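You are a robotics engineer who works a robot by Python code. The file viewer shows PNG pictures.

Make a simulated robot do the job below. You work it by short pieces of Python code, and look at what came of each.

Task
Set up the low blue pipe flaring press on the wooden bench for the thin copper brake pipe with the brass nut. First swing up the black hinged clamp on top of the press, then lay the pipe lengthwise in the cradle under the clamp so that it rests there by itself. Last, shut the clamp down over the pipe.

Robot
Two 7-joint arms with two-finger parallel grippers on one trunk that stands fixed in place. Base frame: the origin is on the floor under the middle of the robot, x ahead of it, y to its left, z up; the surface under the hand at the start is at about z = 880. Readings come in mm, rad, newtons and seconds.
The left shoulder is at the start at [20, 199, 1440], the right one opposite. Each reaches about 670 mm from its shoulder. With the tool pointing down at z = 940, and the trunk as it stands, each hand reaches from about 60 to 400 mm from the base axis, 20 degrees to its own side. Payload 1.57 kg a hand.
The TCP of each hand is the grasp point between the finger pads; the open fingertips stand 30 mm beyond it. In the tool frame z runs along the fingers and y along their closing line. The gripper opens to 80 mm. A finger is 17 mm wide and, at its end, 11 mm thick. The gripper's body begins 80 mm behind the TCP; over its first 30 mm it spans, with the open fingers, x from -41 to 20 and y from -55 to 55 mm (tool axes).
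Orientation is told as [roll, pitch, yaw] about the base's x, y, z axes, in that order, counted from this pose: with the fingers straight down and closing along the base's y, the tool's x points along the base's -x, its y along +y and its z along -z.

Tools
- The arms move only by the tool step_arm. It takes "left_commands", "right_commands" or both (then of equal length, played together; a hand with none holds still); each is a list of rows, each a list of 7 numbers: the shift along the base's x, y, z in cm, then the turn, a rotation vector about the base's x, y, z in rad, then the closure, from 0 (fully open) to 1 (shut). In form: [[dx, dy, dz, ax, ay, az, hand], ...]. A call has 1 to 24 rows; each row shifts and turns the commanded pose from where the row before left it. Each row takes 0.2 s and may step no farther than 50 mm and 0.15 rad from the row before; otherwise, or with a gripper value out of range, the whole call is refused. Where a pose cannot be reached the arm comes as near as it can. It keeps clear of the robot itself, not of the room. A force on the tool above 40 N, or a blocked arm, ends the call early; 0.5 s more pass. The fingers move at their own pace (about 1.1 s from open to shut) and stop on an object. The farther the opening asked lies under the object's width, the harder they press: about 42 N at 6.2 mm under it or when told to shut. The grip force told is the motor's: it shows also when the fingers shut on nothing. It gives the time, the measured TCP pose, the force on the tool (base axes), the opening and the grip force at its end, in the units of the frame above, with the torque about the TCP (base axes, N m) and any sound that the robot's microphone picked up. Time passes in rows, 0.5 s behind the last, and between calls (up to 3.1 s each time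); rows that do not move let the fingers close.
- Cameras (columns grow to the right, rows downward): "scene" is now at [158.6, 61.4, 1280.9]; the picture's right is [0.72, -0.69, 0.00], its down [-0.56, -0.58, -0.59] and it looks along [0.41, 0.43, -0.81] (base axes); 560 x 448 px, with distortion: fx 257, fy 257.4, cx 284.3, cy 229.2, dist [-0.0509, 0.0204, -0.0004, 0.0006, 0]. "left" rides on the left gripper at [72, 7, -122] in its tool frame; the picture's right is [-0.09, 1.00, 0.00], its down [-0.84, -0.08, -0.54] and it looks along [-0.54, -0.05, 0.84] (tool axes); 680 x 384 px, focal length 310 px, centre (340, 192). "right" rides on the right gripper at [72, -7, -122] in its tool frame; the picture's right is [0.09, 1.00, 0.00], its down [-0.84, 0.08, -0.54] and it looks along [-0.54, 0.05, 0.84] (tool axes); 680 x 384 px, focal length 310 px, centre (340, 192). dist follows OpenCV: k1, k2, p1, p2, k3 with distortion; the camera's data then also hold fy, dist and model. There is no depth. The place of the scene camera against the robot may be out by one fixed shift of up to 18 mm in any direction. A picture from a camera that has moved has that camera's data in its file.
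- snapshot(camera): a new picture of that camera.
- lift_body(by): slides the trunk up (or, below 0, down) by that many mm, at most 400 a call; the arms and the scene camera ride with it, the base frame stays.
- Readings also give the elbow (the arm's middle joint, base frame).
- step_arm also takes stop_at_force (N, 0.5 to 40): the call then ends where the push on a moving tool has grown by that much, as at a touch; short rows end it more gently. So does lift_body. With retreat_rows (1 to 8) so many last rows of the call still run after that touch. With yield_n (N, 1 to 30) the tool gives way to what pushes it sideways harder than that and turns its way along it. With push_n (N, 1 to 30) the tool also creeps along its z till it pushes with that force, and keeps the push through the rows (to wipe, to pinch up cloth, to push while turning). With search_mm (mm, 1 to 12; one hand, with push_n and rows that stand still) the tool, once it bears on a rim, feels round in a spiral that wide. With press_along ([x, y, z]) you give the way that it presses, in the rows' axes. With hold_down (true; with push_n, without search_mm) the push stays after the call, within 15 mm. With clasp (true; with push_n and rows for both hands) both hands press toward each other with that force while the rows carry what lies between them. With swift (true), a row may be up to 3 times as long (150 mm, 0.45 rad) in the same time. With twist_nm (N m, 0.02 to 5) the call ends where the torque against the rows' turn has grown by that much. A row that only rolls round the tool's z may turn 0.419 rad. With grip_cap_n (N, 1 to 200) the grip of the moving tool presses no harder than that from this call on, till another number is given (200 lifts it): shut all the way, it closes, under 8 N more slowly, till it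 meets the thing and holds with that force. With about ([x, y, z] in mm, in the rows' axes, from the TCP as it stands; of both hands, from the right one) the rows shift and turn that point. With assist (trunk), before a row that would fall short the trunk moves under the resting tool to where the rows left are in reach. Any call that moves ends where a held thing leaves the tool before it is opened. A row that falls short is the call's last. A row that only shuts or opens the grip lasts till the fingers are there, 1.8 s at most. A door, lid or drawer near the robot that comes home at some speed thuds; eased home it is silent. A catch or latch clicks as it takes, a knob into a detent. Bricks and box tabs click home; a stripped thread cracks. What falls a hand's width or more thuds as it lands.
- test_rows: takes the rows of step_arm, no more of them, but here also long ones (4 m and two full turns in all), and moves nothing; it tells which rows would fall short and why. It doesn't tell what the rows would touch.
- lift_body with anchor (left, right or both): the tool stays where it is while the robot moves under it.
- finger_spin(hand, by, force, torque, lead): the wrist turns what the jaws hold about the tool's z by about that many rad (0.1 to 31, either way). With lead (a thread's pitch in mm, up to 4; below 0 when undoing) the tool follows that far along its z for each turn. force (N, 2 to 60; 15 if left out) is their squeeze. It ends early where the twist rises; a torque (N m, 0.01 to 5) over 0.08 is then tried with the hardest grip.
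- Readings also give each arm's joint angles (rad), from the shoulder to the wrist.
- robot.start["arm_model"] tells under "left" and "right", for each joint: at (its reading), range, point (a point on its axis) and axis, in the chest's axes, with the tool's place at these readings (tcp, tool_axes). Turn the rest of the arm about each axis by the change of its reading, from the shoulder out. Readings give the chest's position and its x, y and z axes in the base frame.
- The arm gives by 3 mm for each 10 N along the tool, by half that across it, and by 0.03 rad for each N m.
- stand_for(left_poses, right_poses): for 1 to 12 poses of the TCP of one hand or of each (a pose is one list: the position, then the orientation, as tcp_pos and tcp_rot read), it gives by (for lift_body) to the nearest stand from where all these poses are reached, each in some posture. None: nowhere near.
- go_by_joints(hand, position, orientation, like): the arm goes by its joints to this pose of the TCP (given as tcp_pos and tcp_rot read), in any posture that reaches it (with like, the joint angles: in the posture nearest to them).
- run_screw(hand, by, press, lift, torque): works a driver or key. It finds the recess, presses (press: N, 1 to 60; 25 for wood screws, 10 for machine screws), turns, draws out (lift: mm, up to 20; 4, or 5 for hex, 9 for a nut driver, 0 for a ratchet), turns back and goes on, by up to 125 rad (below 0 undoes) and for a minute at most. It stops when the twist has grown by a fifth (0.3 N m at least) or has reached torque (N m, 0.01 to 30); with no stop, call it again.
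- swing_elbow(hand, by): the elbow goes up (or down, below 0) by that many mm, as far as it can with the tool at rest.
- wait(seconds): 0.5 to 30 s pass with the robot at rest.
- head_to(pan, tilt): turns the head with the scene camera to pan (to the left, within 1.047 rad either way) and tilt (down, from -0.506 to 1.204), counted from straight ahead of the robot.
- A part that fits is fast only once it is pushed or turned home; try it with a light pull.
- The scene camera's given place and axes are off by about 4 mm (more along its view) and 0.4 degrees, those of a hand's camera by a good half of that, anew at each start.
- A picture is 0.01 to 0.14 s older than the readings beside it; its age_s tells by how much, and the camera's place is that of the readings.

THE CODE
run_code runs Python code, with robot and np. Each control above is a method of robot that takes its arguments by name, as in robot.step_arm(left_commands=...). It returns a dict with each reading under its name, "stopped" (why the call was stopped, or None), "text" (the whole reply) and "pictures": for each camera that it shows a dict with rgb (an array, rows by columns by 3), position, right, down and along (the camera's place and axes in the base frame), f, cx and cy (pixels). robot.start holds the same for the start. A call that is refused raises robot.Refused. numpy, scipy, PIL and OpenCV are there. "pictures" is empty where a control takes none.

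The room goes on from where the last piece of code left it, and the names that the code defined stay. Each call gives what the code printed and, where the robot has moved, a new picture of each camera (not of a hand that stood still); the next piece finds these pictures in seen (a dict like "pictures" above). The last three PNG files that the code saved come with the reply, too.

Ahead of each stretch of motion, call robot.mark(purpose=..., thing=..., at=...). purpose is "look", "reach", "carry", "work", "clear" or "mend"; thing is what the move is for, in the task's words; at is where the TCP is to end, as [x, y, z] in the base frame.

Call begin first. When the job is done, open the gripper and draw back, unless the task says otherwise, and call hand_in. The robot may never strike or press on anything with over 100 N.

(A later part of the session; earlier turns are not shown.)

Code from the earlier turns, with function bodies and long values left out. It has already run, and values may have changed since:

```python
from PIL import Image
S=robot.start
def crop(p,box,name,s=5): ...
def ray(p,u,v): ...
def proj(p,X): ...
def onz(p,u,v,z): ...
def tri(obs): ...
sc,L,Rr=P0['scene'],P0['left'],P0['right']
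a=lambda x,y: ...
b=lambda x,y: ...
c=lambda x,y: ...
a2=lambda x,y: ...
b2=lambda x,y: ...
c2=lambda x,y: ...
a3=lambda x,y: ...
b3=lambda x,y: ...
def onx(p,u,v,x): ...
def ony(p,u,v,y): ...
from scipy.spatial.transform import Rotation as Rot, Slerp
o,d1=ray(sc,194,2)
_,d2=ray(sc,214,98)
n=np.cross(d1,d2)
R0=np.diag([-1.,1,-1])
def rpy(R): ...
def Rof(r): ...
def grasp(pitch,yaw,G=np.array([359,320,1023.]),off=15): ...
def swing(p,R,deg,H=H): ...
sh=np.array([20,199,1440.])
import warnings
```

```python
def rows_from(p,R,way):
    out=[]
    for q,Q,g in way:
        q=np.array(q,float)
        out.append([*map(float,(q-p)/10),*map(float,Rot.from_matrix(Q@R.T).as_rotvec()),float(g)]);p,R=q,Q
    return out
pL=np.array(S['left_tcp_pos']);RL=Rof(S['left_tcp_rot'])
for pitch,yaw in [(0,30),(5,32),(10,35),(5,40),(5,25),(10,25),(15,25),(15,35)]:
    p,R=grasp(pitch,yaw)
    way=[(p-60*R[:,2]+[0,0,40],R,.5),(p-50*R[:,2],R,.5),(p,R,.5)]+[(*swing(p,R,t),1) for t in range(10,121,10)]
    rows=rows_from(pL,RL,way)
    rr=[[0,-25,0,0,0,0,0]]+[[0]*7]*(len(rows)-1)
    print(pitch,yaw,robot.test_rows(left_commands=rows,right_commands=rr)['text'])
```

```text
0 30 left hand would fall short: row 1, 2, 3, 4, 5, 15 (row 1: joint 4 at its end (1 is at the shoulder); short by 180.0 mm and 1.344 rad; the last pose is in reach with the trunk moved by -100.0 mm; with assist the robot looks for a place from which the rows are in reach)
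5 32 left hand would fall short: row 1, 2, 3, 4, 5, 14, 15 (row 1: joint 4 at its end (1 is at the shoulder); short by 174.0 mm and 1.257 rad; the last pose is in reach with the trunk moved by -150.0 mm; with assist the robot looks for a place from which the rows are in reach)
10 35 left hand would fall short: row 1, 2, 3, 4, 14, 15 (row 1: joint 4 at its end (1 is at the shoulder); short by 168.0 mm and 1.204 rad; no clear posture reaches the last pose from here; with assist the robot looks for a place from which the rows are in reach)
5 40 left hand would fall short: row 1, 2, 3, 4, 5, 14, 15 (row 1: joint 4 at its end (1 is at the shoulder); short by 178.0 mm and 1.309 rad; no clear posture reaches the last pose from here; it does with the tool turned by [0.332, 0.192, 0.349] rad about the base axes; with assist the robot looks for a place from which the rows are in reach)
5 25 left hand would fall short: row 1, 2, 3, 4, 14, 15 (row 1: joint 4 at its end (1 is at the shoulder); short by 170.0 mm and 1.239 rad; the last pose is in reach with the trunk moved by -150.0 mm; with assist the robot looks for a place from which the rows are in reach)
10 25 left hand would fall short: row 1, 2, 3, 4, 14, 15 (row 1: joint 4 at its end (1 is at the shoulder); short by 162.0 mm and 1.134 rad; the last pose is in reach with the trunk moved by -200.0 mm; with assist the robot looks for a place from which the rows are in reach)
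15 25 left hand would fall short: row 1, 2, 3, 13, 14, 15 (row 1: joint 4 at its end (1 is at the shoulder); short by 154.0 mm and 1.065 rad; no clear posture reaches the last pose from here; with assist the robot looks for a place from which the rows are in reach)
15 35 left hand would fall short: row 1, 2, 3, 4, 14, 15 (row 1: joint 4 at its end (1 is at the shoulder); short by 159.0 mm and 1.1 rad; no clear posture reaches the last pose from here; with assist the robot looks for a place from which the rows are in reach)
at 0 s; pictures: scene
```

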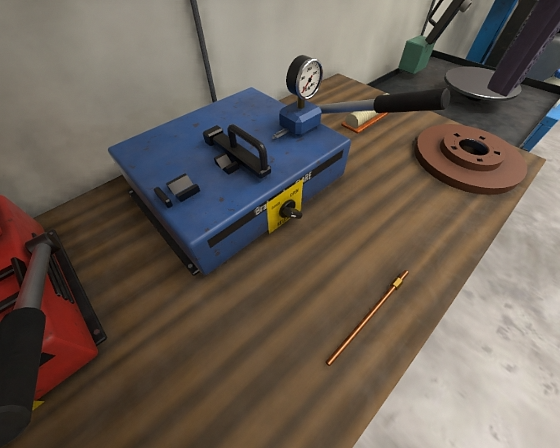

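```python
from scipy.optimize import least_squares
AM=S['arm_model']['left'];qat=np.array(AM['at']);rng=np.array(AM['range']);PT=np.array(AM['point']);AX=np.array(AM['axis']);AX/=np.linalg.norm(AX,axis=1)[:,None]
chest=np.array(S['chest position'])
def fk(q):
    R=np.eye(3);t=np.zeros(3);pts=[]
    for i in range(7):
        pts.append(R@PT[i]+t+chest)
        Ri=Rot.from_rotvec(AX[i]*(q[i]-qat[i])).as_matrix();ti=PT[i]-Ri@PT[i]
        t=R@ti+t;R=R@Ri
    return R@np.array(AM['tcp'])+t+chest,R@np.array(AM['tool_axes']).T,np.array(pts)
def ik(p,R,q0,w=.5):
    def f(q):
        a,B,_=fk(q);return np.r_[a-p,300*Rot.from_matrix(B@R.T).as_rotvec(),w*(q-q0)]
    r=least_squares(f,np.clip(q0,rng[:,0]+1e-3,rng[:,1]-1e-3),bounds=(rng[:,0],rng[:,1]));return r.x,np.linalg.norm(r.fun[:6])
for j4 in (0.035,.3,.6,1,1.5,2,2.5):
    q=qat.copy();q[3]=j4;_,_,pts=fk(q);print(j4,np.linalg.norm(pts[5]-pts[1]).round())
def wpath(p0,R0_,p1,R1,n,g0,g1,bulge=np.zeros(3)):
    sl=Slerp([0,1],Rot.from_matrix([R0_,R1]));w0=p0-210*R0_[:,2];w1=p1-210*R1[:,2];out=[]
    for s in np.linspace(0,1,n+1)[1:]:
        Q=sl(s).as_matrix();out.append((w0+(w1-w0)*s+bulge*4*s*(1-s)+210*Q[:,2],Q,g0+(g1-g0)*s))
    return out
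for pitch,yaw in [(0,30),(5,32),(10,35),(5,40),(10,25),(15,35)]:
    p,R=grasp(pitch,yaw)
    way=wpath(pL,RL,p-50*R[:,2],R,6,0,.5,np.array([30,0,0]))+[(p,R,.5)]+[(*swing(p,R,t),1) for t in range(10,121,10)]
    rows=rows_from(pL,RL,way)
    rr=[[0,-25/3,0,0,0,0,0]]*3+[[0]*7]*(len(rows)-3)
    print(pitch,yaw,robot.test_rows(left_commands=rows,right_commands=rr)['text'])
p,R=grasp(5,32);q=np.array(S['left_joint angles'])
for w in wpath(pL,RL,p-50*R[:,2],R,6,0,.5,np.array([30,0,0]))+[(p,R,.5)]+[(*swing(p,R,t),1) for t in range(10,121,10)]:
    q,e=ik(w[0],w[1],q);pts=fk(q)[2];print(np.round(q,2).tolist(),round(e,1),w[0],pts[3],pts[5])
```

```text
0.035 461.0
0.3 463.0
0.6 455.0
1 429.0
1.5 372.0
2 293.0
2.5 196.0
0 30 left hand would fall short: row 3, 4, 5, 6, 7, 8, 9, 10, 11, 12, 13, 14, 19 (row 3: the arm would meet the robot's body; short by 41.0 mm and 0.227 rad; the last pose is in reach with the trunk moved by -100.0 mm; with assist the robot looks for a place from which the rows are in reach)
5 32 left hand would fall short: row 3, 4, 5, 6, 7, 8, 9, 10, 11, 12, 13, 18, 19 (row 3: the arm would meet the robot's body; short by 39.0 mm and 0.209 rad; the last pose is in reach with the trunk moved by -150.0 mm; with assist the robot looks for a place from which the rows are in reach)
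10 35 left hand would fall short: row 3, 4, 5, 6, 7, 8, 9, 10, 11, 12, 13, 18, 19 (row 3: the arm would meet the robot's body; short by 43.0 mm and 0.227 rad; no clear posture reaches the last pose from here; with assist the robot looks for a place from which the rows are in reach)
5 40 left hand would fall short: row 2, 3, 4, 5, 6, 7, 8, 9, 10, 11, 12, 13, 18, 19 (row 2: the arm would meet the robot's body; short by 6.0 mm and 0.017 rad; no clear posture reaches the last pose from here; it does with the tool turned by [0.332, 0.192, 0.349] rad about the base axes; with assist the robot looks for a place from which the rows are in reach)
10 25 left hand would fall short: row 3, 4, 5, 6, 7, 8, 9, 10, 11, 12, 13, 18, 19 (row 3: the arm would meet the robot's body; short by 24.0 mm and 0.122 rad; the last pose is in reach with the trunk moved by -200.0 mm; with assist the robot looks for a place from which the rows are in reach)
15 35 left hand would fall short: row 3, 4, 5, 6, 7, 8, 9, 10, 11, 12, 14, 18, 19 (row 3: the arm would meet the robot's body; short by 32.0 mm and 0.175 rad; no clear posture reaches the last pose from here; with assist the robot looks for a place from which the rows are in reach)
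[-0.58, 1.62, 0.38, 2.32, 1.24, -1.29, 0.9] 0.0 [ 274.5  319.8 1201.4] [  52.3  437.3 1445.2] [ 225.2  303.6 1404.9]
[-1.11, 1.87, 0.5, 2.29, 0.64, -1.01, 1.52] 0.0 [ 313.1  312.9 1149. ] [ 105.2  423.4 1457.1] [ 218.8  277.8 1333.3]
[-1.15, 2.57, 0.03, 2.21, 0.12, -1.0, 2.66] 23.3 [ 337.5  307.4 1107.8] [ 214.6  328.4 1498.4] [ 210.2  262.6 1286.1]
[-1.15, 2.57, 0.01, 2.24, 0.06, -1.15, 2.77] 87.6 [ 345.3  302.  1075.9] [ 214.3  328.9 1498.3] [ 203.1  263.7 1286.1]
[-1.15, 2.16, 0.0, 2.29, -0.27, -1.3, 2.59] 150.0 [ 334.5  295.1 1050.6] [ 152.3  397.7 1470.7] [ 162.8  293.  1274.9]
[-0.07, 0.42, -0.92, 1.21, -1.39, -1.36, 2.3] 0.0 [ 304.1  285.7 1028.7] [  19.2  276.6 1212.8] [ 126.7  174.8 1047. ]
[0.05, 0.41, -0.9, 1.05, -1.36, -1.24, 2.36] 0.0 [ 346.3  312.1 1024.3] [  48.7  275.5 1214.2] [ 169.   201.1 1042.6]
[-0.04, 0.58, -0.83, 1.42, -1.19, -1.19, 2.28] 0.0 [ 346.3  318.4 1050.2] [  29.8  312.7 1228.8] [ 169.   212.4 1087.5]
[-0.11, 0.73, -0.76, 1.68, -1.0, -1.14, 2.27] 0.0 [ 346.3  329.2 1074.5] [  19.1  344.2 1248.8] [ 169.   231.2 1129.7]
[-0.17, 0.89, -0.67, 1.87, -0.81, -1.08, 2.33] 0.0 [ 346.3  344.  1096.6] [  13.5  373.9 1275.6] [ 169.  257. 1168.]
[-0.24, 1.07, -0.57, 1.98, -0.63, -0.99, 2.47] 0.0 [ 346.3  362.4 1115.9] [  11.7  401.5 1311.1] [ 169.   289.2 1201.2]
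[-0.34, 1.27, -0.47, 2.02, -0.51, -0.86, 2.71] 0.0 [ 346.3  383.8 1131.6] [  15.2  424.1 1355.9] [ 169.   326.6 1228.3]
[-0.71, 1.42, -0.09, 1.98, -0.5, -0.64, 3.0] 0.0 [ 346.3  407.7 1143.4] [  14.6  434.9 1393.9] [ 169.   368.1 1248.6]
[-1.0, 1.31, 0.34, 1.87, -0.39, -0.31, 2.98] 0.0 [ 346.3  433.3 1150.8] [ -10.2  432.4 1391.4] [ 169.   412.5 1261.3]
[-0.99, 1.29, 0.42, 1.68, -0.27, 0.0, 3.0] 0.0 [ 346.3  459.7 1153.7] [ -13.8  431.6 1389.7] [ 169.   458.5 1266.1]
[-0.83, 1.32, 0.27, 1.42, -0.1, 0.31, 3.0] 0.0 [ 346.3  486.3 1151.9] [  -0.8  432.5 1387. ] [ 169.   504.6 1262.9]
[-0.21, 1.38, -0.43, 1.04, 0.13, 0.65, 3.0] 0.0 [ 346.3  512.2 1145.6] [  31.9  431.7 1381.2] [ 169.   549.4 1251.7]
[0.9, 1.11, -2.57, 0.38, 1.25, 1.23, 3.0] 5.9 [ 346.3  536.5 1134.8] [  99.9  407.  1349.8] [ 166.8  585.3 1235.1]
[0.92, 1.15, -2.57, 0.51, 1.3, 1.25, 3.0] 46.3 [ 346.3  558.6 1120. ] [  94.6  411.5 1355.9] [ 151.2  579.9 1222.3]
at 0 s; pictures: scene
```

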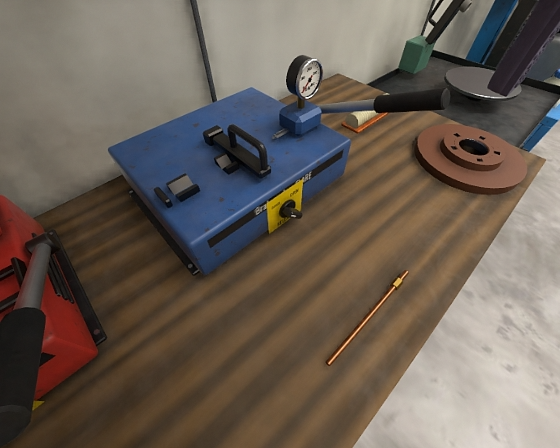

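```python
def test(way,p=None,R=None,right=(0,-25,0)):
    rows=rows_from(pL if p is None else p,RL if R is None else R,way)
    if right is None: return robot.test_rows(left_commands=rows)['text']
    rr=[[right[0]/2,right[1]/2,right[2]/2,0,0,0,0]]*2+[[0]*7]*(len(rows)-2)
    return robot.test_rows(left_commands=rows,right_commands=rr)['text']
r=robot.test_rows(left_commands=[[0,0,-1,0,0,0,0]]);print(r.keys())
for pitch,yaw in [(0,30),(5,32),(10,25),(15,35),(5,15),(30,30),(45,45)]:
    p,R=grasp(pitch,yaw)
    m=np.array([260,320,1120.])
    way=[(m,RL,.3)]+wpath(m,RL,p-40*R[:,2],R,5,0,.5)+[(p,R,.5)]+[(*swing(p,R,t),1) for t in range(10,111,10)]
    print(pitch,yaw,test(way))
```

```text
dict_keys(['stopped', 'text', 'every row is in reach', 'pictures'])
0 30 every row is in reach
5 32 left hand would fall short: row 18 (row 18: joint 7 at its end (1 is at the shoulder); short by 5.0 mm and 0.035 rad; the last pose is in reach with the trunk moved by -150.0 mm; with assist the robot looks for a place from which the rows are in reach)
10 25 left hand would fall short: row 18 (row 18: joint 7 at its end (1 is at the shoulder); short by 17.0 mm and 0.105 rad; the last pose is in reach with the trunk moved by -200.0 mm; with assist the robot looks for a place from which the rows are in reach)
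15 35 left hand would fall short: row 18 (row 18: the arm is stretched; short by 27.0 mm and 0.175 rad; the last pose is in reach with the trunk moved by -200.0 mm; with assist the robot looks for a place from which the rows are in reach)
5 15 left hand would fall short: row 18 (row 18: the arm is stretched; short by 8.0 mm and 0.035 rad; the last pose is in reach with the trunk moved by -100.0 mm; with assist the robot looks for a place from which the rows are in reach)
30 30 left hand would fall short: row 16, 17, 18 (row 16: the arm is stretched; short by 9.0 mm and 0.035 rad; no clear posture reaches the last pose from here; with assist the robot looks for a place from which the rows are in reach)
45 45 left hand would fall short: row 15, 16, 17, 18 (row 15: the arm is stretched; short by 11.0 mm and 0.07 rad; no clear posture reaches the last pose from here; with assist the robot looks for a place from which the rows are in reach)
at 0 s; pictures: scene
```

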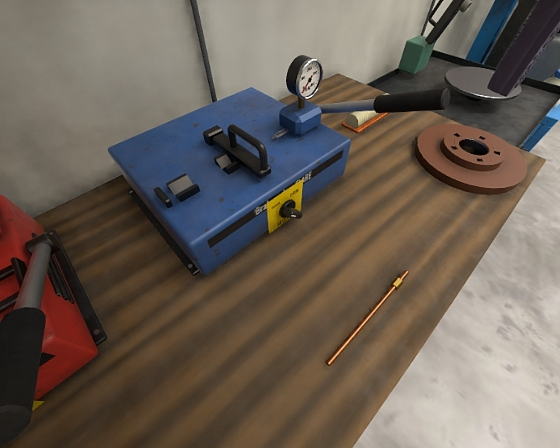

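```python
from PIL import ImageDraw
from scipy.interpolate import CubicSpline, PchipInterpolator
def overlay(p,lines,box,name,s=8,gain=1.):
    im=Image.fromarray(np.clip(255*(p['rgb']/255.)**(1/gain),0,255).astype('uint8')).crop(box);im=im.resize((im.width*s,im.height*s),Image.BICUBIC);d=ImageDraw.Draw(im)
    for ln in lines:
        uv=[tuple((proj(p,X)+.5-np.array(box[:2]))*s) for X in ln];d.line(uv,fill=(0,255,0),width=1)
    im.save(name)
def clamp_lines(deg=0,H=H,x=359):
    Q=Rot.from_euler('x',-deg,degrees=True).as_matrix()
    hd=[[x,320,1007],[x,320,1030],[x,323,1038],[x,331,1041],[x,387,1041],[x,395,1038],[x,398,1030],[x,398,1007]]
    bar=[[x-12,455,1007],[x-12,314,1007],[x+12,314,1007],[x+12,455,1007]]
    low=[[x-12,455,996],[x-12,314,996],[x+12,314,996]]
    return [[H+Q@(np.array(v)-H) for v in l] for l in (hd,bar,low)]+[[H-[16,0,0],H+[16,0,0]]]
overlay(sc,clamp_lines(),(195,115,285,185),'a.png',12,1.6)
overlay(L,clamp_lines(),(325,125,465,200),'b.png',8,1.6)
overlay(Rr,clamp_lines(),(560,60,680,150),'c.png',9,1.6)
print('pipe w/o moving right:',robot.test_rows(left_commands=[[9.7,-26,-25,0,0,0,0],[0,0,-10.5,0,0,0,0]])['text'])
def segd(a,b,c,d):
    A=np.linspace(a,b,40);B=np.linspace(c,d,60);return np.linalg.norm(A[:,None]-B[None],axis=2).min()
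def boxd(X): return np.linalg.norm(np.maximum(np.maximum(np.array([201,293,880])-X,X-np.array([548,591,985])),0))
pG,RG=grasp(4,35)
pre=pG-25*RG[:,2]
sl=Slerp([0,1],Rot.from_matrix([RL,RG]))
ts=[0,.3,.5,.7,.87,1]
Pk=np.array([pL,[262,322,1125],[305,312,1078],[325,300,1052],[326,296,1034],pre]);rk=[0,.06,.33,.63,.88,1]
cs=PchipInterpolator(ts,Pk);cr=PchipInterpolator(ts,rk)
N=24
wayA=[(cs(t),sl(float(np.clip(cr(t),0,1))).as_matrix(),.5*np.clip((t-.34)/.4,0,1)) for t in np.linspace(0,1,N+1)[1:]]
rowsA=rows_from(pL,RL,wayA)
print(robot.test_rows(left_commands=rowsA)['text'])
q=np.array(S['left_joint angles'])
for w,r in zip(wayA,rowsA):
    q,e=ik(w[0],w[1],q);pts=fk(q)[2];cam=w[0]+w[1]@np.array([72,7,-122])
    print(w[0],round(np.linalg.norm(r[:3]),1),round(np.linalg.norm(r[3:6]),3),'cam',cam,round(boxd(cam)),'wrist',w[0]-210*w[1][:,2],round(e))
print(test(wayA[1::2]+[(pG,RG,.5)]+[(*swing(pG,RG,t),1) for t in range(10,111,10)],right=None))
```

```text
pipe w/o moving right: left hand would fall short: row 1, 2 (row 1: the arm would meet the other arm; short by 72.0 mm and 0.0 rad; another posture of the arm reaches the last pose; with assist the robot looks for a place from which the rows are in reach)
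every row is in reach
[ 228.2  328.9 1241.6] 2.5 0.002 cam [ 155.9  335.8 1363.5] 381 wrist [ 227.8  328.8 1451.6] 0
[ 232.2  328.2 1218.3] 2.4 0.006 cam [ 159.3  334.7 1339.7] 357 wrist [ 230.6  327.7 1428.3] 0
[ 236.9  327.2 1196.5] 2.2 0.01 cam [ 162.9  333.2 1317.3] 334 wrist [ 233.4  326.1 1406.5] 0
[ 242.2  326.2 1176.4] 2.1 0.014 cam [ 166.7  331.3 1296.4] 313 wrist [ 236.2  324.2 1386.3] 0
[ 248.   325.  1158.2] 1.9 0.017 cam [ 170.6  329.2 1277. ] 294 wrist [ 238.8  322.  1368. ] 0
[ 254.2  323.7 1141.9] 1.7 0.02 cam [ 174.6  326.7 1259.3] 276 wrist [ 241.2  319.4 1351.4] 0
[ 260.7  322.3 1127.6] 1.6 0.023 cam [ 178.7  324.  1243.3] 259 wrist [ 243.4  316.6 1336.8] 0
[ 268.3  320.7 1115.2] 1.5 0.04 cam [ 182.2  320.1 1227.9] 244 wrist [ 243.5  312.4 1323.6] 0
[ 277.9  318.8 1104.1] 1.5 0.079 cam [ 184.   313.6 1210.3] 226 wrist [ 238.6  305.  1309.9] 0
[ 288.2  316.6 1094.2] 1.4 0.103 cam [ 185.1  305.3 1191. ] 207 wrist [ 230.5  295.3 1295. ] 0
[ 297.7  314.3 1085.5] 1.3 0.111 cam [ 185.9  296.4 1171. ] 187 wrist [ 221.   284.4 1278.7] 2
[ 305.  312. 1078.] 1.1 0.104 cam [ 186.4  288.1 1152. ] 168 wrist [ 211.6  273.8 1262.2] 19
[ 310.7  309.5 1071.5] 0.9 0.097 cam [ 186.9  280.  1134.1] 150 wrist [ 202.8  263.3 1245.7] 35
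[ 316.2  306.6 1065.8] 0.8 0.1 cam [ 188.2  271.7 1116.1] 133 wrist [ 194.6  252.1 1228.1] 52
[ 320.8  303.8 1060.7] 0.7 0.101 cam [ 189.9  263.6 1097.9] 117 wrist [ 186.6  240.8 1209.5] 70
[ 323.9  301.4 1055.8] 0.6 0.101 cam [ 191.6  256.2 1079.7] 102 wrist [ 178.8  230.  1189.8] 89
[ 325.1  299.7 1051. ] 0.5 0.1 cam [ 192.7  250.  1061.5] 88 wrist [ 170.9  220.1 1169.3] 107
[ 325.4  298.3 1046.2] 0.5 0.104 cam [ 194.4  244.3 1042.7] 76 wrist [ 163.6  210.4 1147. ] 127
[ 325.7  297.1 1041.5] 0.5 0.105 cam [ 197.4  239.2 1024. ] 67 wrist [ 158.1  201.1 1123.9] 147
[ 325.9  296.3 1037.2] 0.4 0.097 cam [ 201.5  235.3 1006.9] 62 wrist [ 154.7  193.2 1101.9] 0
[ 326.   296.  1033.6] 0.4 0.082 cam [205.9 232.7 992.7] 61 wrist [ 153.3  187.2 1082.9] 0
[ 326.1  296.1 1030.6] 0.3 0.07 cam [210.3 231.2 980.8] 62 wrist [ 153.1  182.7 1066.6] 0
[ 326.3  296.4 1027.9] 0.3 0.061 cam [214.6 230.3 970.7] 63 wrist [ 153.7  179.2 1052.3] 0
[ 326.3  297.1 1025.8] 0.2 0.051 cam [218.5 230.2 962.5] 63 wrist [ 154.7  177.  1040.4] 0
every row is in reach
at 0 s; pictures: scene, a.png, b.png, c.png
```

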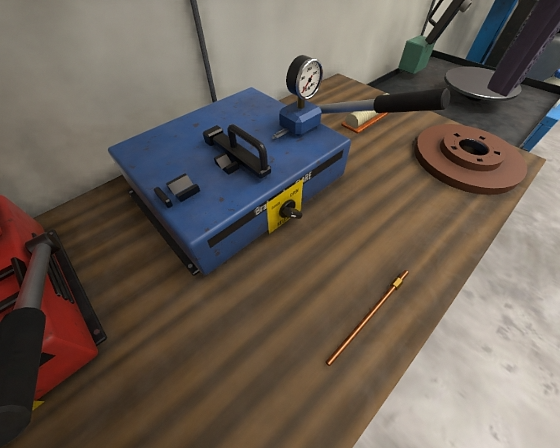

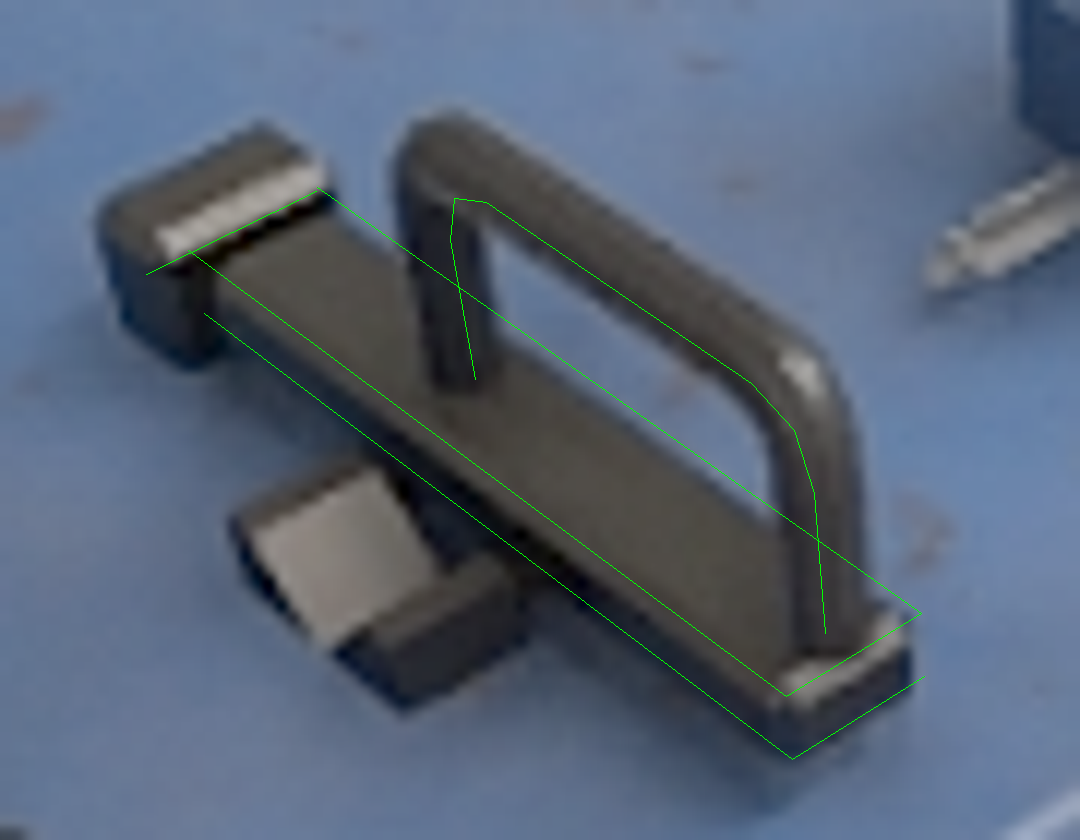

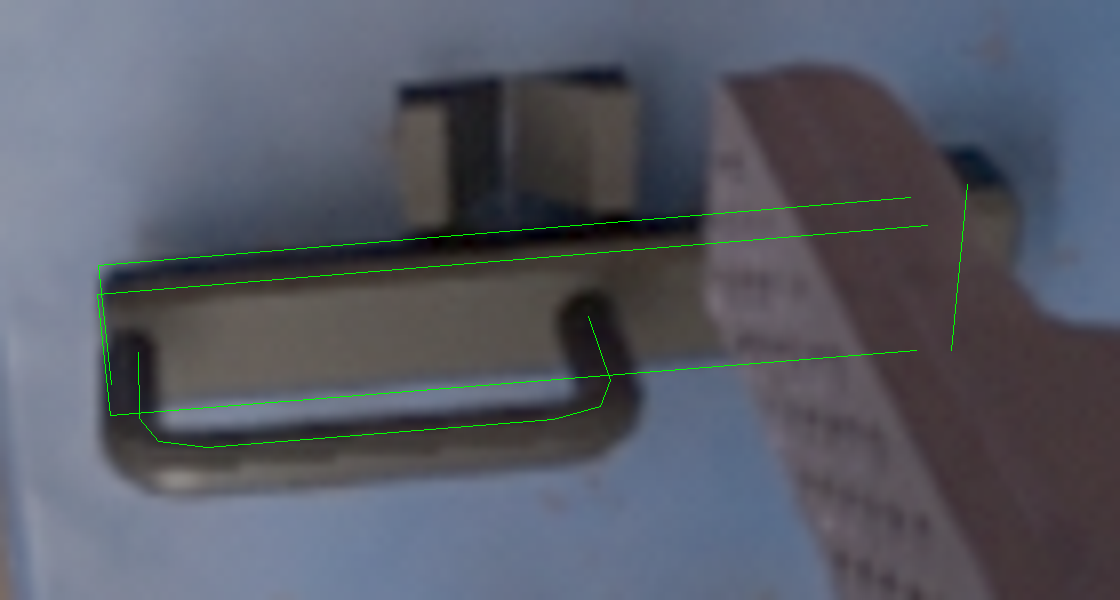

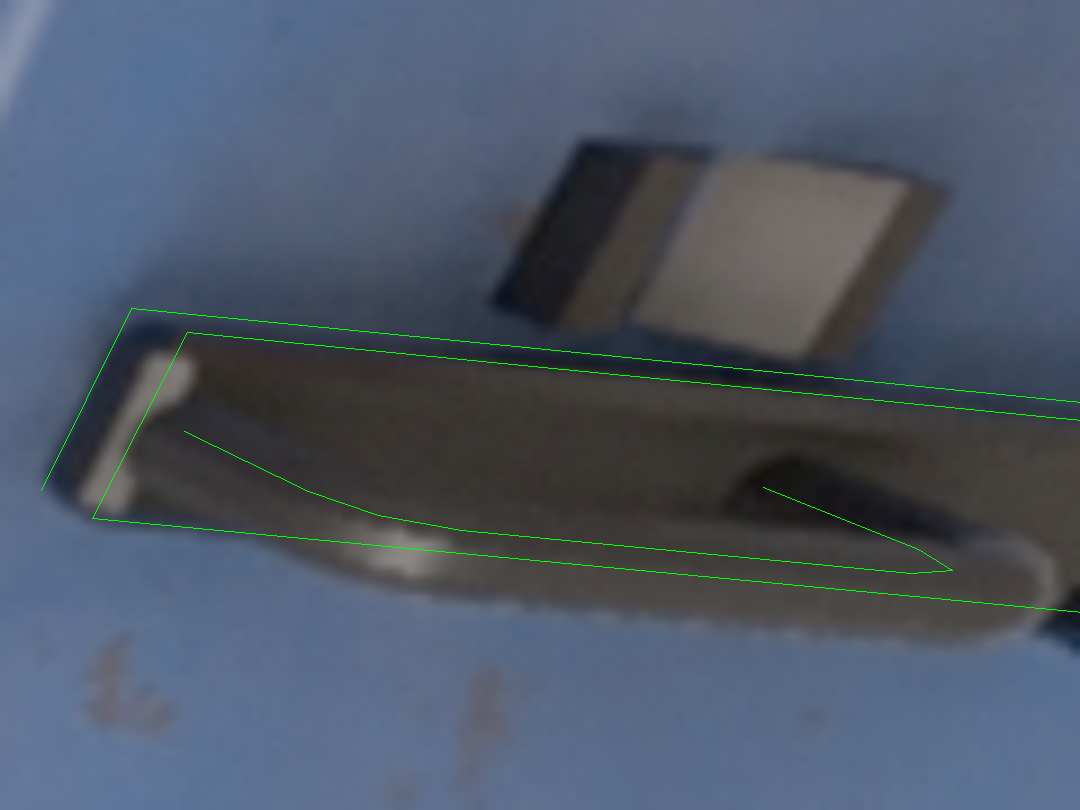

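```python
def approach(pG,RG,N=22):
    pre=pG-25*RG[:,2]
    sl=Slerp([0,1],Rot.from_matrix([RL,RG]))
    ts=[0,.28,.5,.7,.87,1]
    Pk=np.array([pL,[266,322,1125],[310,310,1078],[329,297,1052],pre+[0,-1,8],pre]);rk=[0,.06,.33,.63,.88,1]
    cs=PchipInterpolator(ts,Pk);cr=PchipInterpolator(ts,rk)
    return [(cs(t),sl(float(np.clip(cr(t),0,1))).as_matrix(),.55*np.clip((t-.3)/.4,0,1)) for t in np.linspace(0,1,N+1)[1:]]
for pitch,yaw in [(4,40),(4,45),(2,45),(2,42),(6,48),(0,40)]:
    pG,RG=grasp(pitch,yaw);wayA=approach(pG,RG)
    print(pitch,yaw,test(wayA[1::2]+[(pG,RG,.5)]+[(*swing(pG,RG,t),1) for t in (10,20,30,40,50,60,70,80,90,100,105,110)],right=(0,-20,0)))
```

```text
4 40 left hand would fall short: row 24 (row 24: the arm is stretched; short by 3.0 mm and 0.017 rad; the last pose is in reach with the trunk moved by -50.0 mm; with assist the robot looks for a place from which the rows are in reach)
4 45 left hand would fall short: row 24 (row 24: the arm is stretched; short by 5.0 mm and 0.035 rad; the last pose is in reach with the trunk moved by -50.0 mm; with assist the robot looks for a place from which the rows are in reach)
2 45 every row is in reach
2 42 every row is in reach
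6 48 left hand would fall short: row 24 (row 24: the arm is stretched; short by 11.0 mm and 0.07 rad; the last pose is in reach with the trunk moved by -100.0 mm; with assist the robot looks for a place from which the rows are in reach)
0 40 every row is in reach
at 0 s; pictures: scene
```

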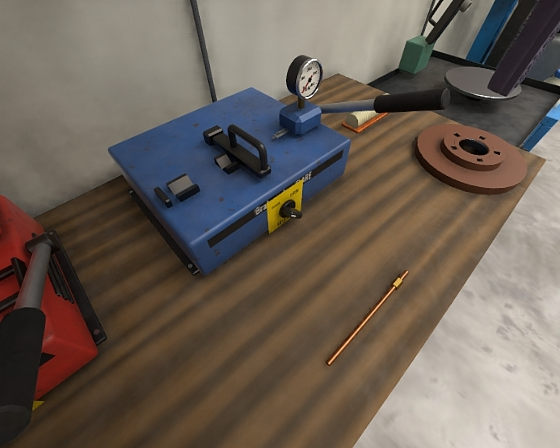

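```python
pG,RG=grasp(2,44);wayA=approach(pG,RG)
rowsA=rows_from(pL,RL,wayA)
print(max(np.linalg.norm(r[3:6]) for r in rowsA),max(np.linalg.norm(r[:3]) for r in rowsA))
n=7
prof=np.diff((1-np.cos(np.linspace(0,np.pi,n+1)))/2)
robot.mark(purpose='reach',thing='black hinged clamp',at=[float(v) for v in pG])
r=robot.step_arm(left_commands=rowsA[:n],right_commands=[[0,-20*float(s),0,0,0,0,0] for s in prof])
print(r['text'])
cmd=wayA[n-1]
P1=r['pictures']
```

```text
0.12076108989646792 3.000773114584993
time: 2.5
left_tcp_pos: [273.8, 322.3, 1115.8]
left_tcp_rot: [0.044, -0.122, 0.047]
left_wrist_force: [0.2, -0.1, -0.4]
left_ft_torque: [0.01, 0.02, -0.02]
left_grip_width: 80.1
left_gripper_force: 0.1
left_joint angles: [0.068, 1.147, -0.323, 2.068, 0.977, -1.499, 0.635]
left_elbow: [51.9, 414.1, 1336.7]
right_tcp_pos: [346.0, -158.0, 1234.5]
right_tcp_rot: [0.001, -0.001, 0.002]
right_wrist_force: [0.2, -0.9, -0.8]
right_ft_torque: [-0.01, -0.03, -0.01]
right_grip_width: 80.0
right_gripper_force: 0.3
right_joint angles: [1.346, 0.702, -1.253, 1.799, 1.44, -1.773, 1.056]
right_elbow: [214.4, -333.8, 1405.5]
left joints allow a turn about the tool's z of: [3.665, -2.967]
right joints allow a turn about the tool's z of: [1.92, -4.014]
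trunk travel left (down, up): [-815.0, 425.0]
chest position: [0.2, -0.1, 1441.0]
chest axes: [[1.0, 0.0, 0.0], [0.0, 1.0, 0.0], [0.0, 0.0, 1.0]]
head pan, tilt: [0.808, 0.937]
at 2 s; pictures: scene, right, left
```

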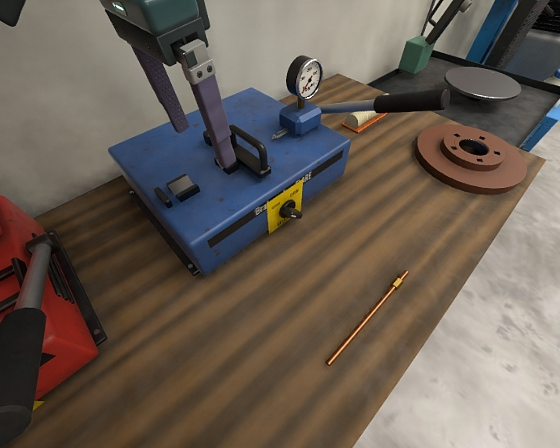

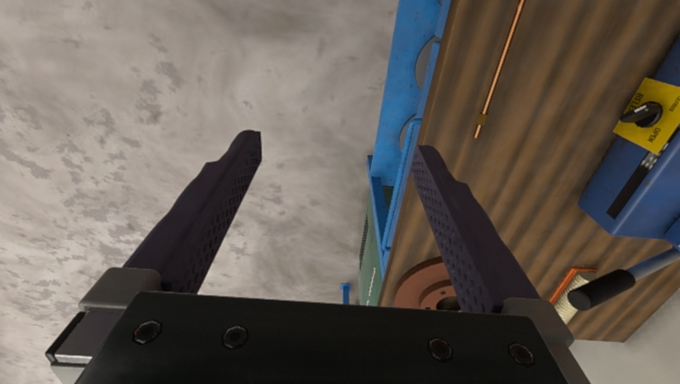

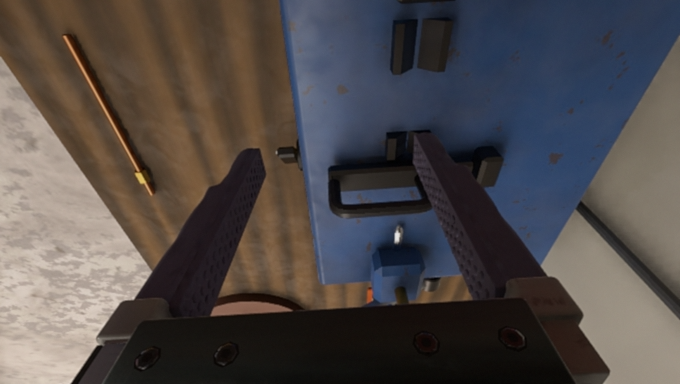

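```python
L1=P1['left'];R1=P1['right']
def clamp_lines(deg=0,H=H,x=358.5):
    Q=Rot.from_euler('x',-deg,degrees=True).as_matrix()
    hd=[[x,319,1005],[x,319,1035],[x,322,1043],[x,330,1046],[x,387,1046],[x,395,1043],[x,398,1035],[x,398,1005]]
    bar=[[x-12,455,1005],[x-12,314,1005],[x+12,314,1005],[x+12,455,1005]]
    low=[[x-12,455,995],[x-12,314,995],[x+12,314,995]]
    return [[H+Q@(np.array(v)-H) for v in l] for l in (hd,bar,low)]+[[H-[16,0,0],H+[16,0,0]]]
overlay(L1,clamp_lines(),(315,120,515,230),'a.png',7,1.8)
overlay(L1,[],(450,130,520,200),'b.png',14,2.2)
overlay(L1,[],(50,20,170,210),'c.png',6,1.3)
print(cmd[0],rpy(cmd[1]).tolist(),L1['position'])
```

```text
Traceback (most recent call last):
  File "code13", line 2, in <module>
    L1=P1['left'];R1=P1['right']
       ~~^^^^^^^^
KeyError: 'left'
at 2 s; pictures: none, as the robot has not moved
```

```python
P1=dict(seen);L1=P1['left'];R1=P1['right']
def clamp_lines(deg=0,H=H,x=358.5):
    Q=Rot.from_euler('x',-deg,degrees=True).as_matrix()
    hd=[[x,319,1005],[x,319,1035],[x,322,1043],[x,330,1046],[x,387,1046],[x,395,1043],[x,398,1035],[x,398,1005]]
    bar=[[x-12,455,1005],[x-12,314,1005],[x+12,314,1005],[x+12,455,1005]]
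    low=[[x-12,455,995],[x-12,314,995],[x+12,314,995]]
    return [[H+Q@(np.array(v)-H) for v in l] for l in (hd,bar,low)]+[[H-[16,0,0],H+[16,0,0]]]
overlay(L1,clamp_lines(),(315,120,515,230),'a.png',7,1.8)
overlay(L1,[],(450,130,520,200),'b.png',14,2.2)
overlay(L1,[],(50,20,170,210),'c.png',6,1.3)
print(cmd[0],rpy(cmd[1]).tolist(),L1['position'])
```

```text
[ 273.3  320.4 1114.4] [0.046397125054988164, -0.12319069301847607, 0.04826598610256974] [ 187.4  319.6 1227.8]
at 2 s; pictures: a.png, b.png, c.png
```

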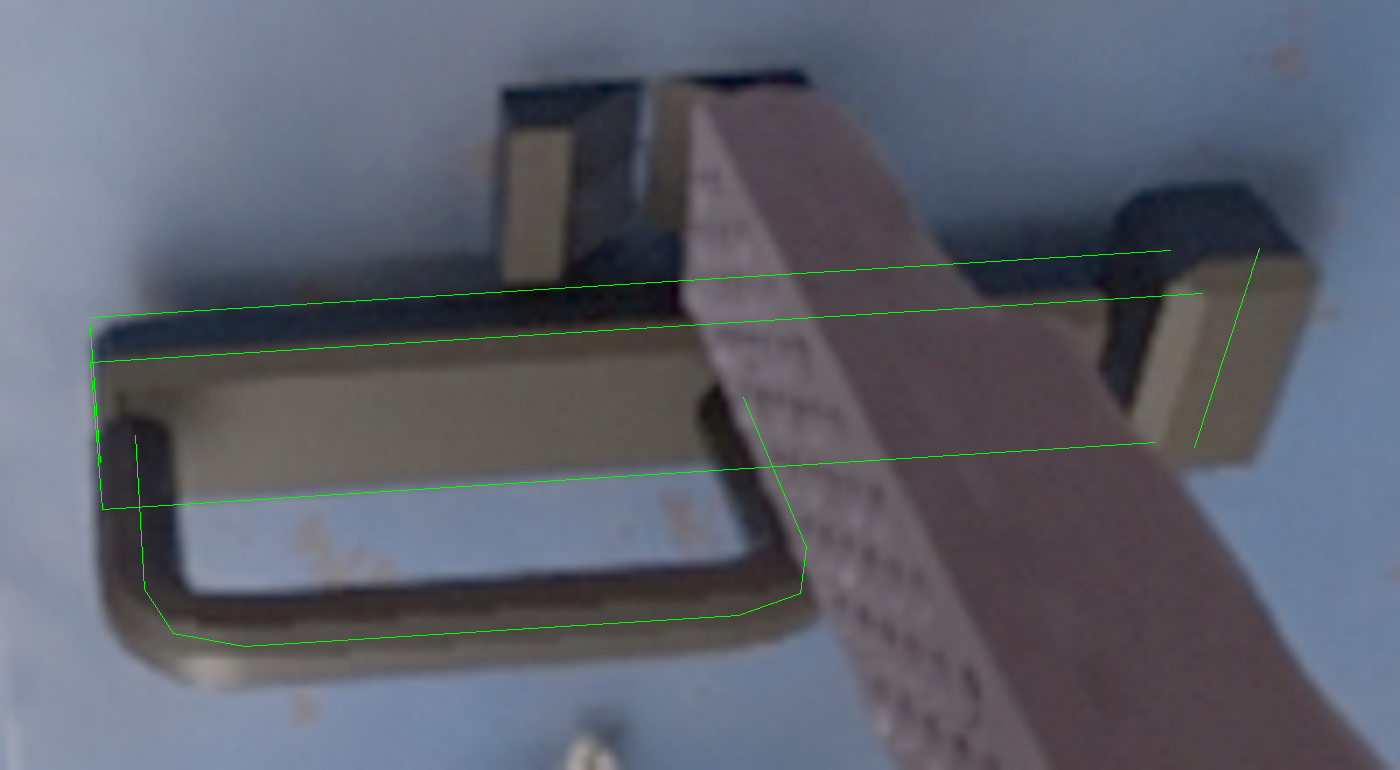

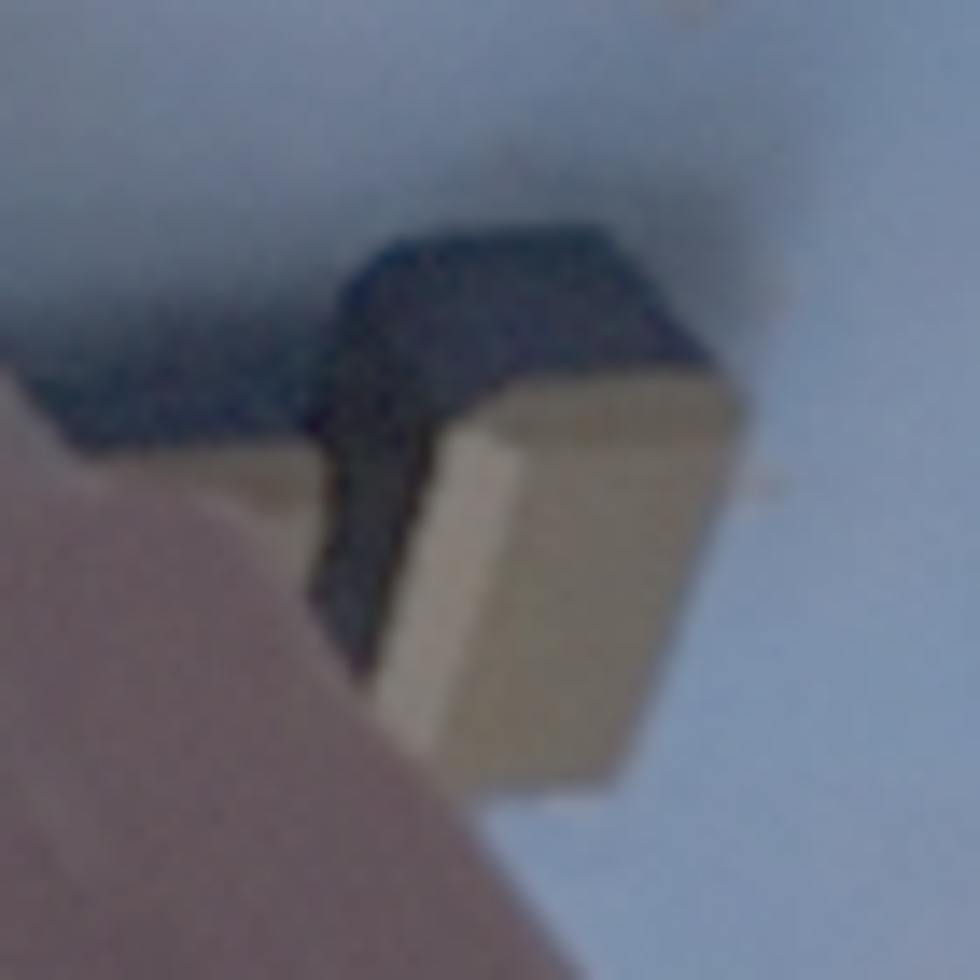

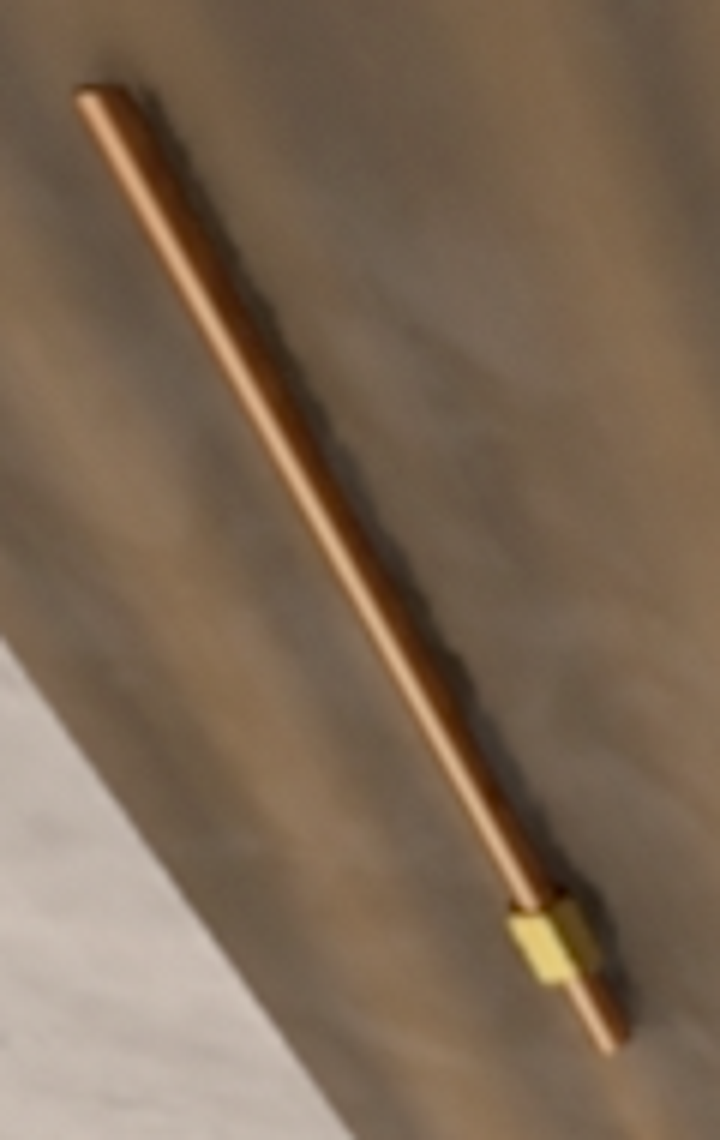

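```python
h=lambda x,y:(L1,450+x/14-.5,130+y/14-.5)
print('foot',onz(*h(400,238),985),onz(*h(598,226),985))
for x in (342,344,346): print(x,'foot',onx(*h(400,238),x),onx(*h(598,226),x),'top of face',onx(*h(515,376),x),onx(*h(716,368),x))
print('top corners',tri([h(522,455),a3(162,232)]),tri([h(432,765),a3(313,163)]),tri([h(618,780),a3(262,123)]))
g=lambda x,y:(L1,50+x/6-.5,20+y/6-.5)
print('tail',onz(*g(100,92),883),tri([g(100,92),b2(133,110)]))
print('tip',onz(*g(616,1045),886),tri([g(616,1045),c2(260,1008)]),tri([g(616,1045),c2(260,1008),(R1,475.5,137.5)]))
print('nut',tri([g(553,938),c2(277,856)]),tri([g(553,938),b2(393,866),c2(277,856),(R1,482,119.5)]))
print('spot1',tri([(L1,341.5,89.5),b(272,444)]),tri([(L1,341.5,89.5),c(662,157)]))
print('ram tip',tri([(L1,399,226),c(555,840)]))
overlay(L1,[],(380,0,470,85),'a.png',11,1.8)
```

```text
foot [343.3 454.8 985. ] [343.3 468.1 985. ]
342 foot [342.  453.7 987. ] [342.  466.9 987. ] top of face [ 342.   454.3 1003.7] [ 342.   466.9 1004.2]
344 foot [344.  455.5 983.9] [344.  468.8 983.9] top of face [ 344.   456.1 1000.8] [ 344.   468.8 1001.3]
346 foot [346.  457.2 980.8] [346.  470.7 980.8] top of face [346.  457.8 997.9] [346.  470.7 998.4]
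top corners (array([ 340.5,  449.6, 1015.3]), [0.5, 0.5]) (array([ 368.6,  452.7, 1011.8]), [1.6, 1.6]) (array([ 367.5,  463.1, 1015.1]), [1.0, 1.0])
tail [251.4  67.5 883. ] (array([250.5,  67.7, 883.1]), [0.9, 0.9])
tip [450.8  68.1 886. ] (array([448.5,  70.8, 889.5]), [0.4, 0.4]) (array([448.5,  70.7, 889.2]), [0.3, 0.5, 0.3])
nut (array([417.8,  70.5, 890.2]), [0.4, 0.4]) (array([417.6,  69.9, 891.3]), [1.1, 1.5, 0.8, 0.2])
spot1 (array([280. , 329.7, 989.4]), [0.1, 0.1]) (array([281.7, 329.7, 984.8]), [0.2, 0.2])
ram tip (array([439.2, 388.6, 989.6]), [1.2, 1.2])
at 2 s; pictures: a.png
```

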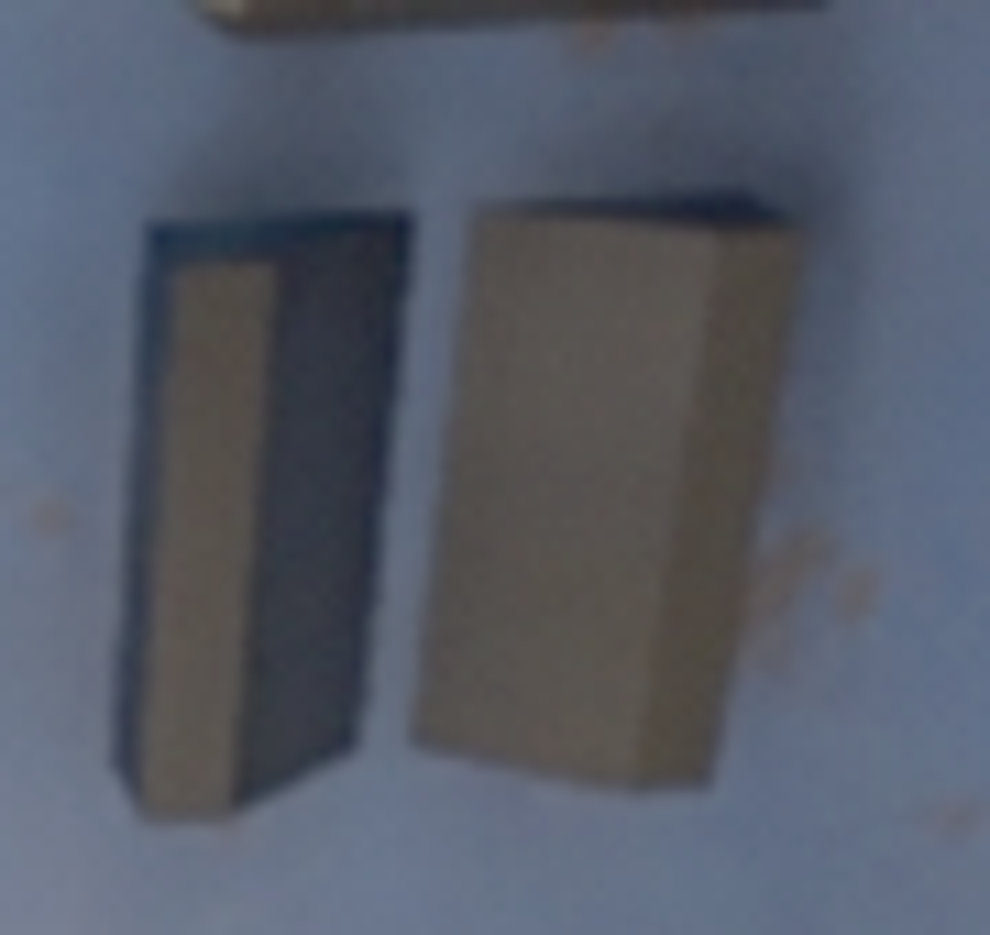

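```python
H=np.array([358.5,461,999.])
def go(way,**kw):
    global cmd,last
    rows=rows_from(cmd[0],cmd[1],way)
    last=robot.step_arm(left_commands=rows,**kw)
    cmd=(np.array(way[-1][0],float),way[-1][1],way[-1][2])
    print('stopped:',last['stopped'],'| aim',cmd[0],np.round(rpy(cmd[1]),3).tolist())
    print('\n'.join(l for l in last['text'].split('\n') if not l.startswith(('right','chest axes','head','trunk'))))
    return last
go(wayA[7:18]);
```

```text
stopped: None | aim [ 330.1  292.  1037.4] [0.293, -1.244, 0.361]
time: 5.0
left_tcp_pos: [330.3, 291.0, 1036.8]
left_tcp_rot: [0.295, -1.245, 0.357]
left_wrist_force: [0.6, 0.2, 0.5]
left_ft_torque: [-0.01, 0.02, 0.01]
left_grip_width: 37.7
left_gripper_force: 0.1
left_joint angles: [-0.12, 0.389, -0.663, 1.489, -1.136, -1.201, 1.805]
left_elbow: [10.5, 277.0, 1212.5]
left joints allow a turn about the tool's z of: [5.76, -1.222]
chest position: [0.2, -0.1, 1441.0]
at 5 s; pictures: scene, left
```

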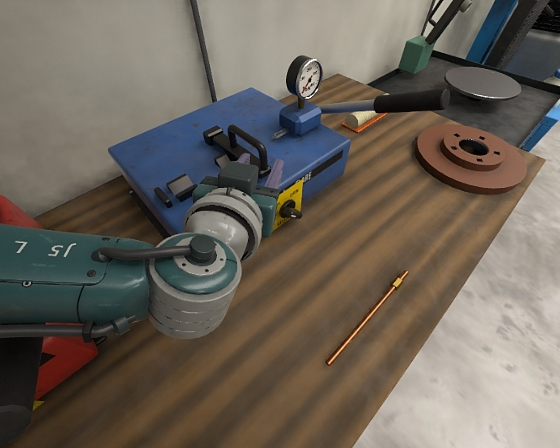

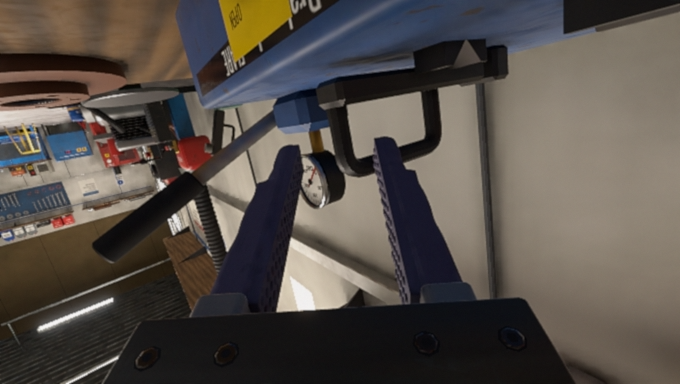

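```python
P2=dict(seen);L2=P2['left']
overlay(L2,clamp_lines(0,H),(300,25,520,190),'a.png',6,1.9)
q=np.array(last['left_joint angles'])
for w in wayA[18:]+[(pG,RG,.5)]:
    q,e=ik(w[0],w[1],q);pts=fk(q)[2];cam=w[0]+w[1]@np.array([72,7,-122])
    print(w[0],'cam',cam,round(boxd(cam)),'elbow',pts[3],'lever',round(segd(pts[3],pts[5],[40,170,1100],[40,440,986])))
```

```text
[ 330.2  291.2 1032.9] cam [219.4 213.7 990.2] 80 elbow [  23.   260.4 1207.9] lever 81
[ 330.2  291.3 1029.5] cam [225.2 211.8 976.8] 81 elbow [  33.9  246.9 1205.2] lever 76
[ 330.2  291.5 1026.6] cam [230.8 210.8 965.5] 82 elbow [  46.1  233.  1203.8] lever 76
[ 330.2  292.2 1024.4] cam [235.9 210.8 956.7] 82 elbow [  59.   219.1 1203.9] lever 78
[ 348.2  309.6 1023.5] cam [253.8 228.2 955.8] 65 elbow [  74.8  221.1 1207.2] lever 95
at 5 s; pictures: a.png
```

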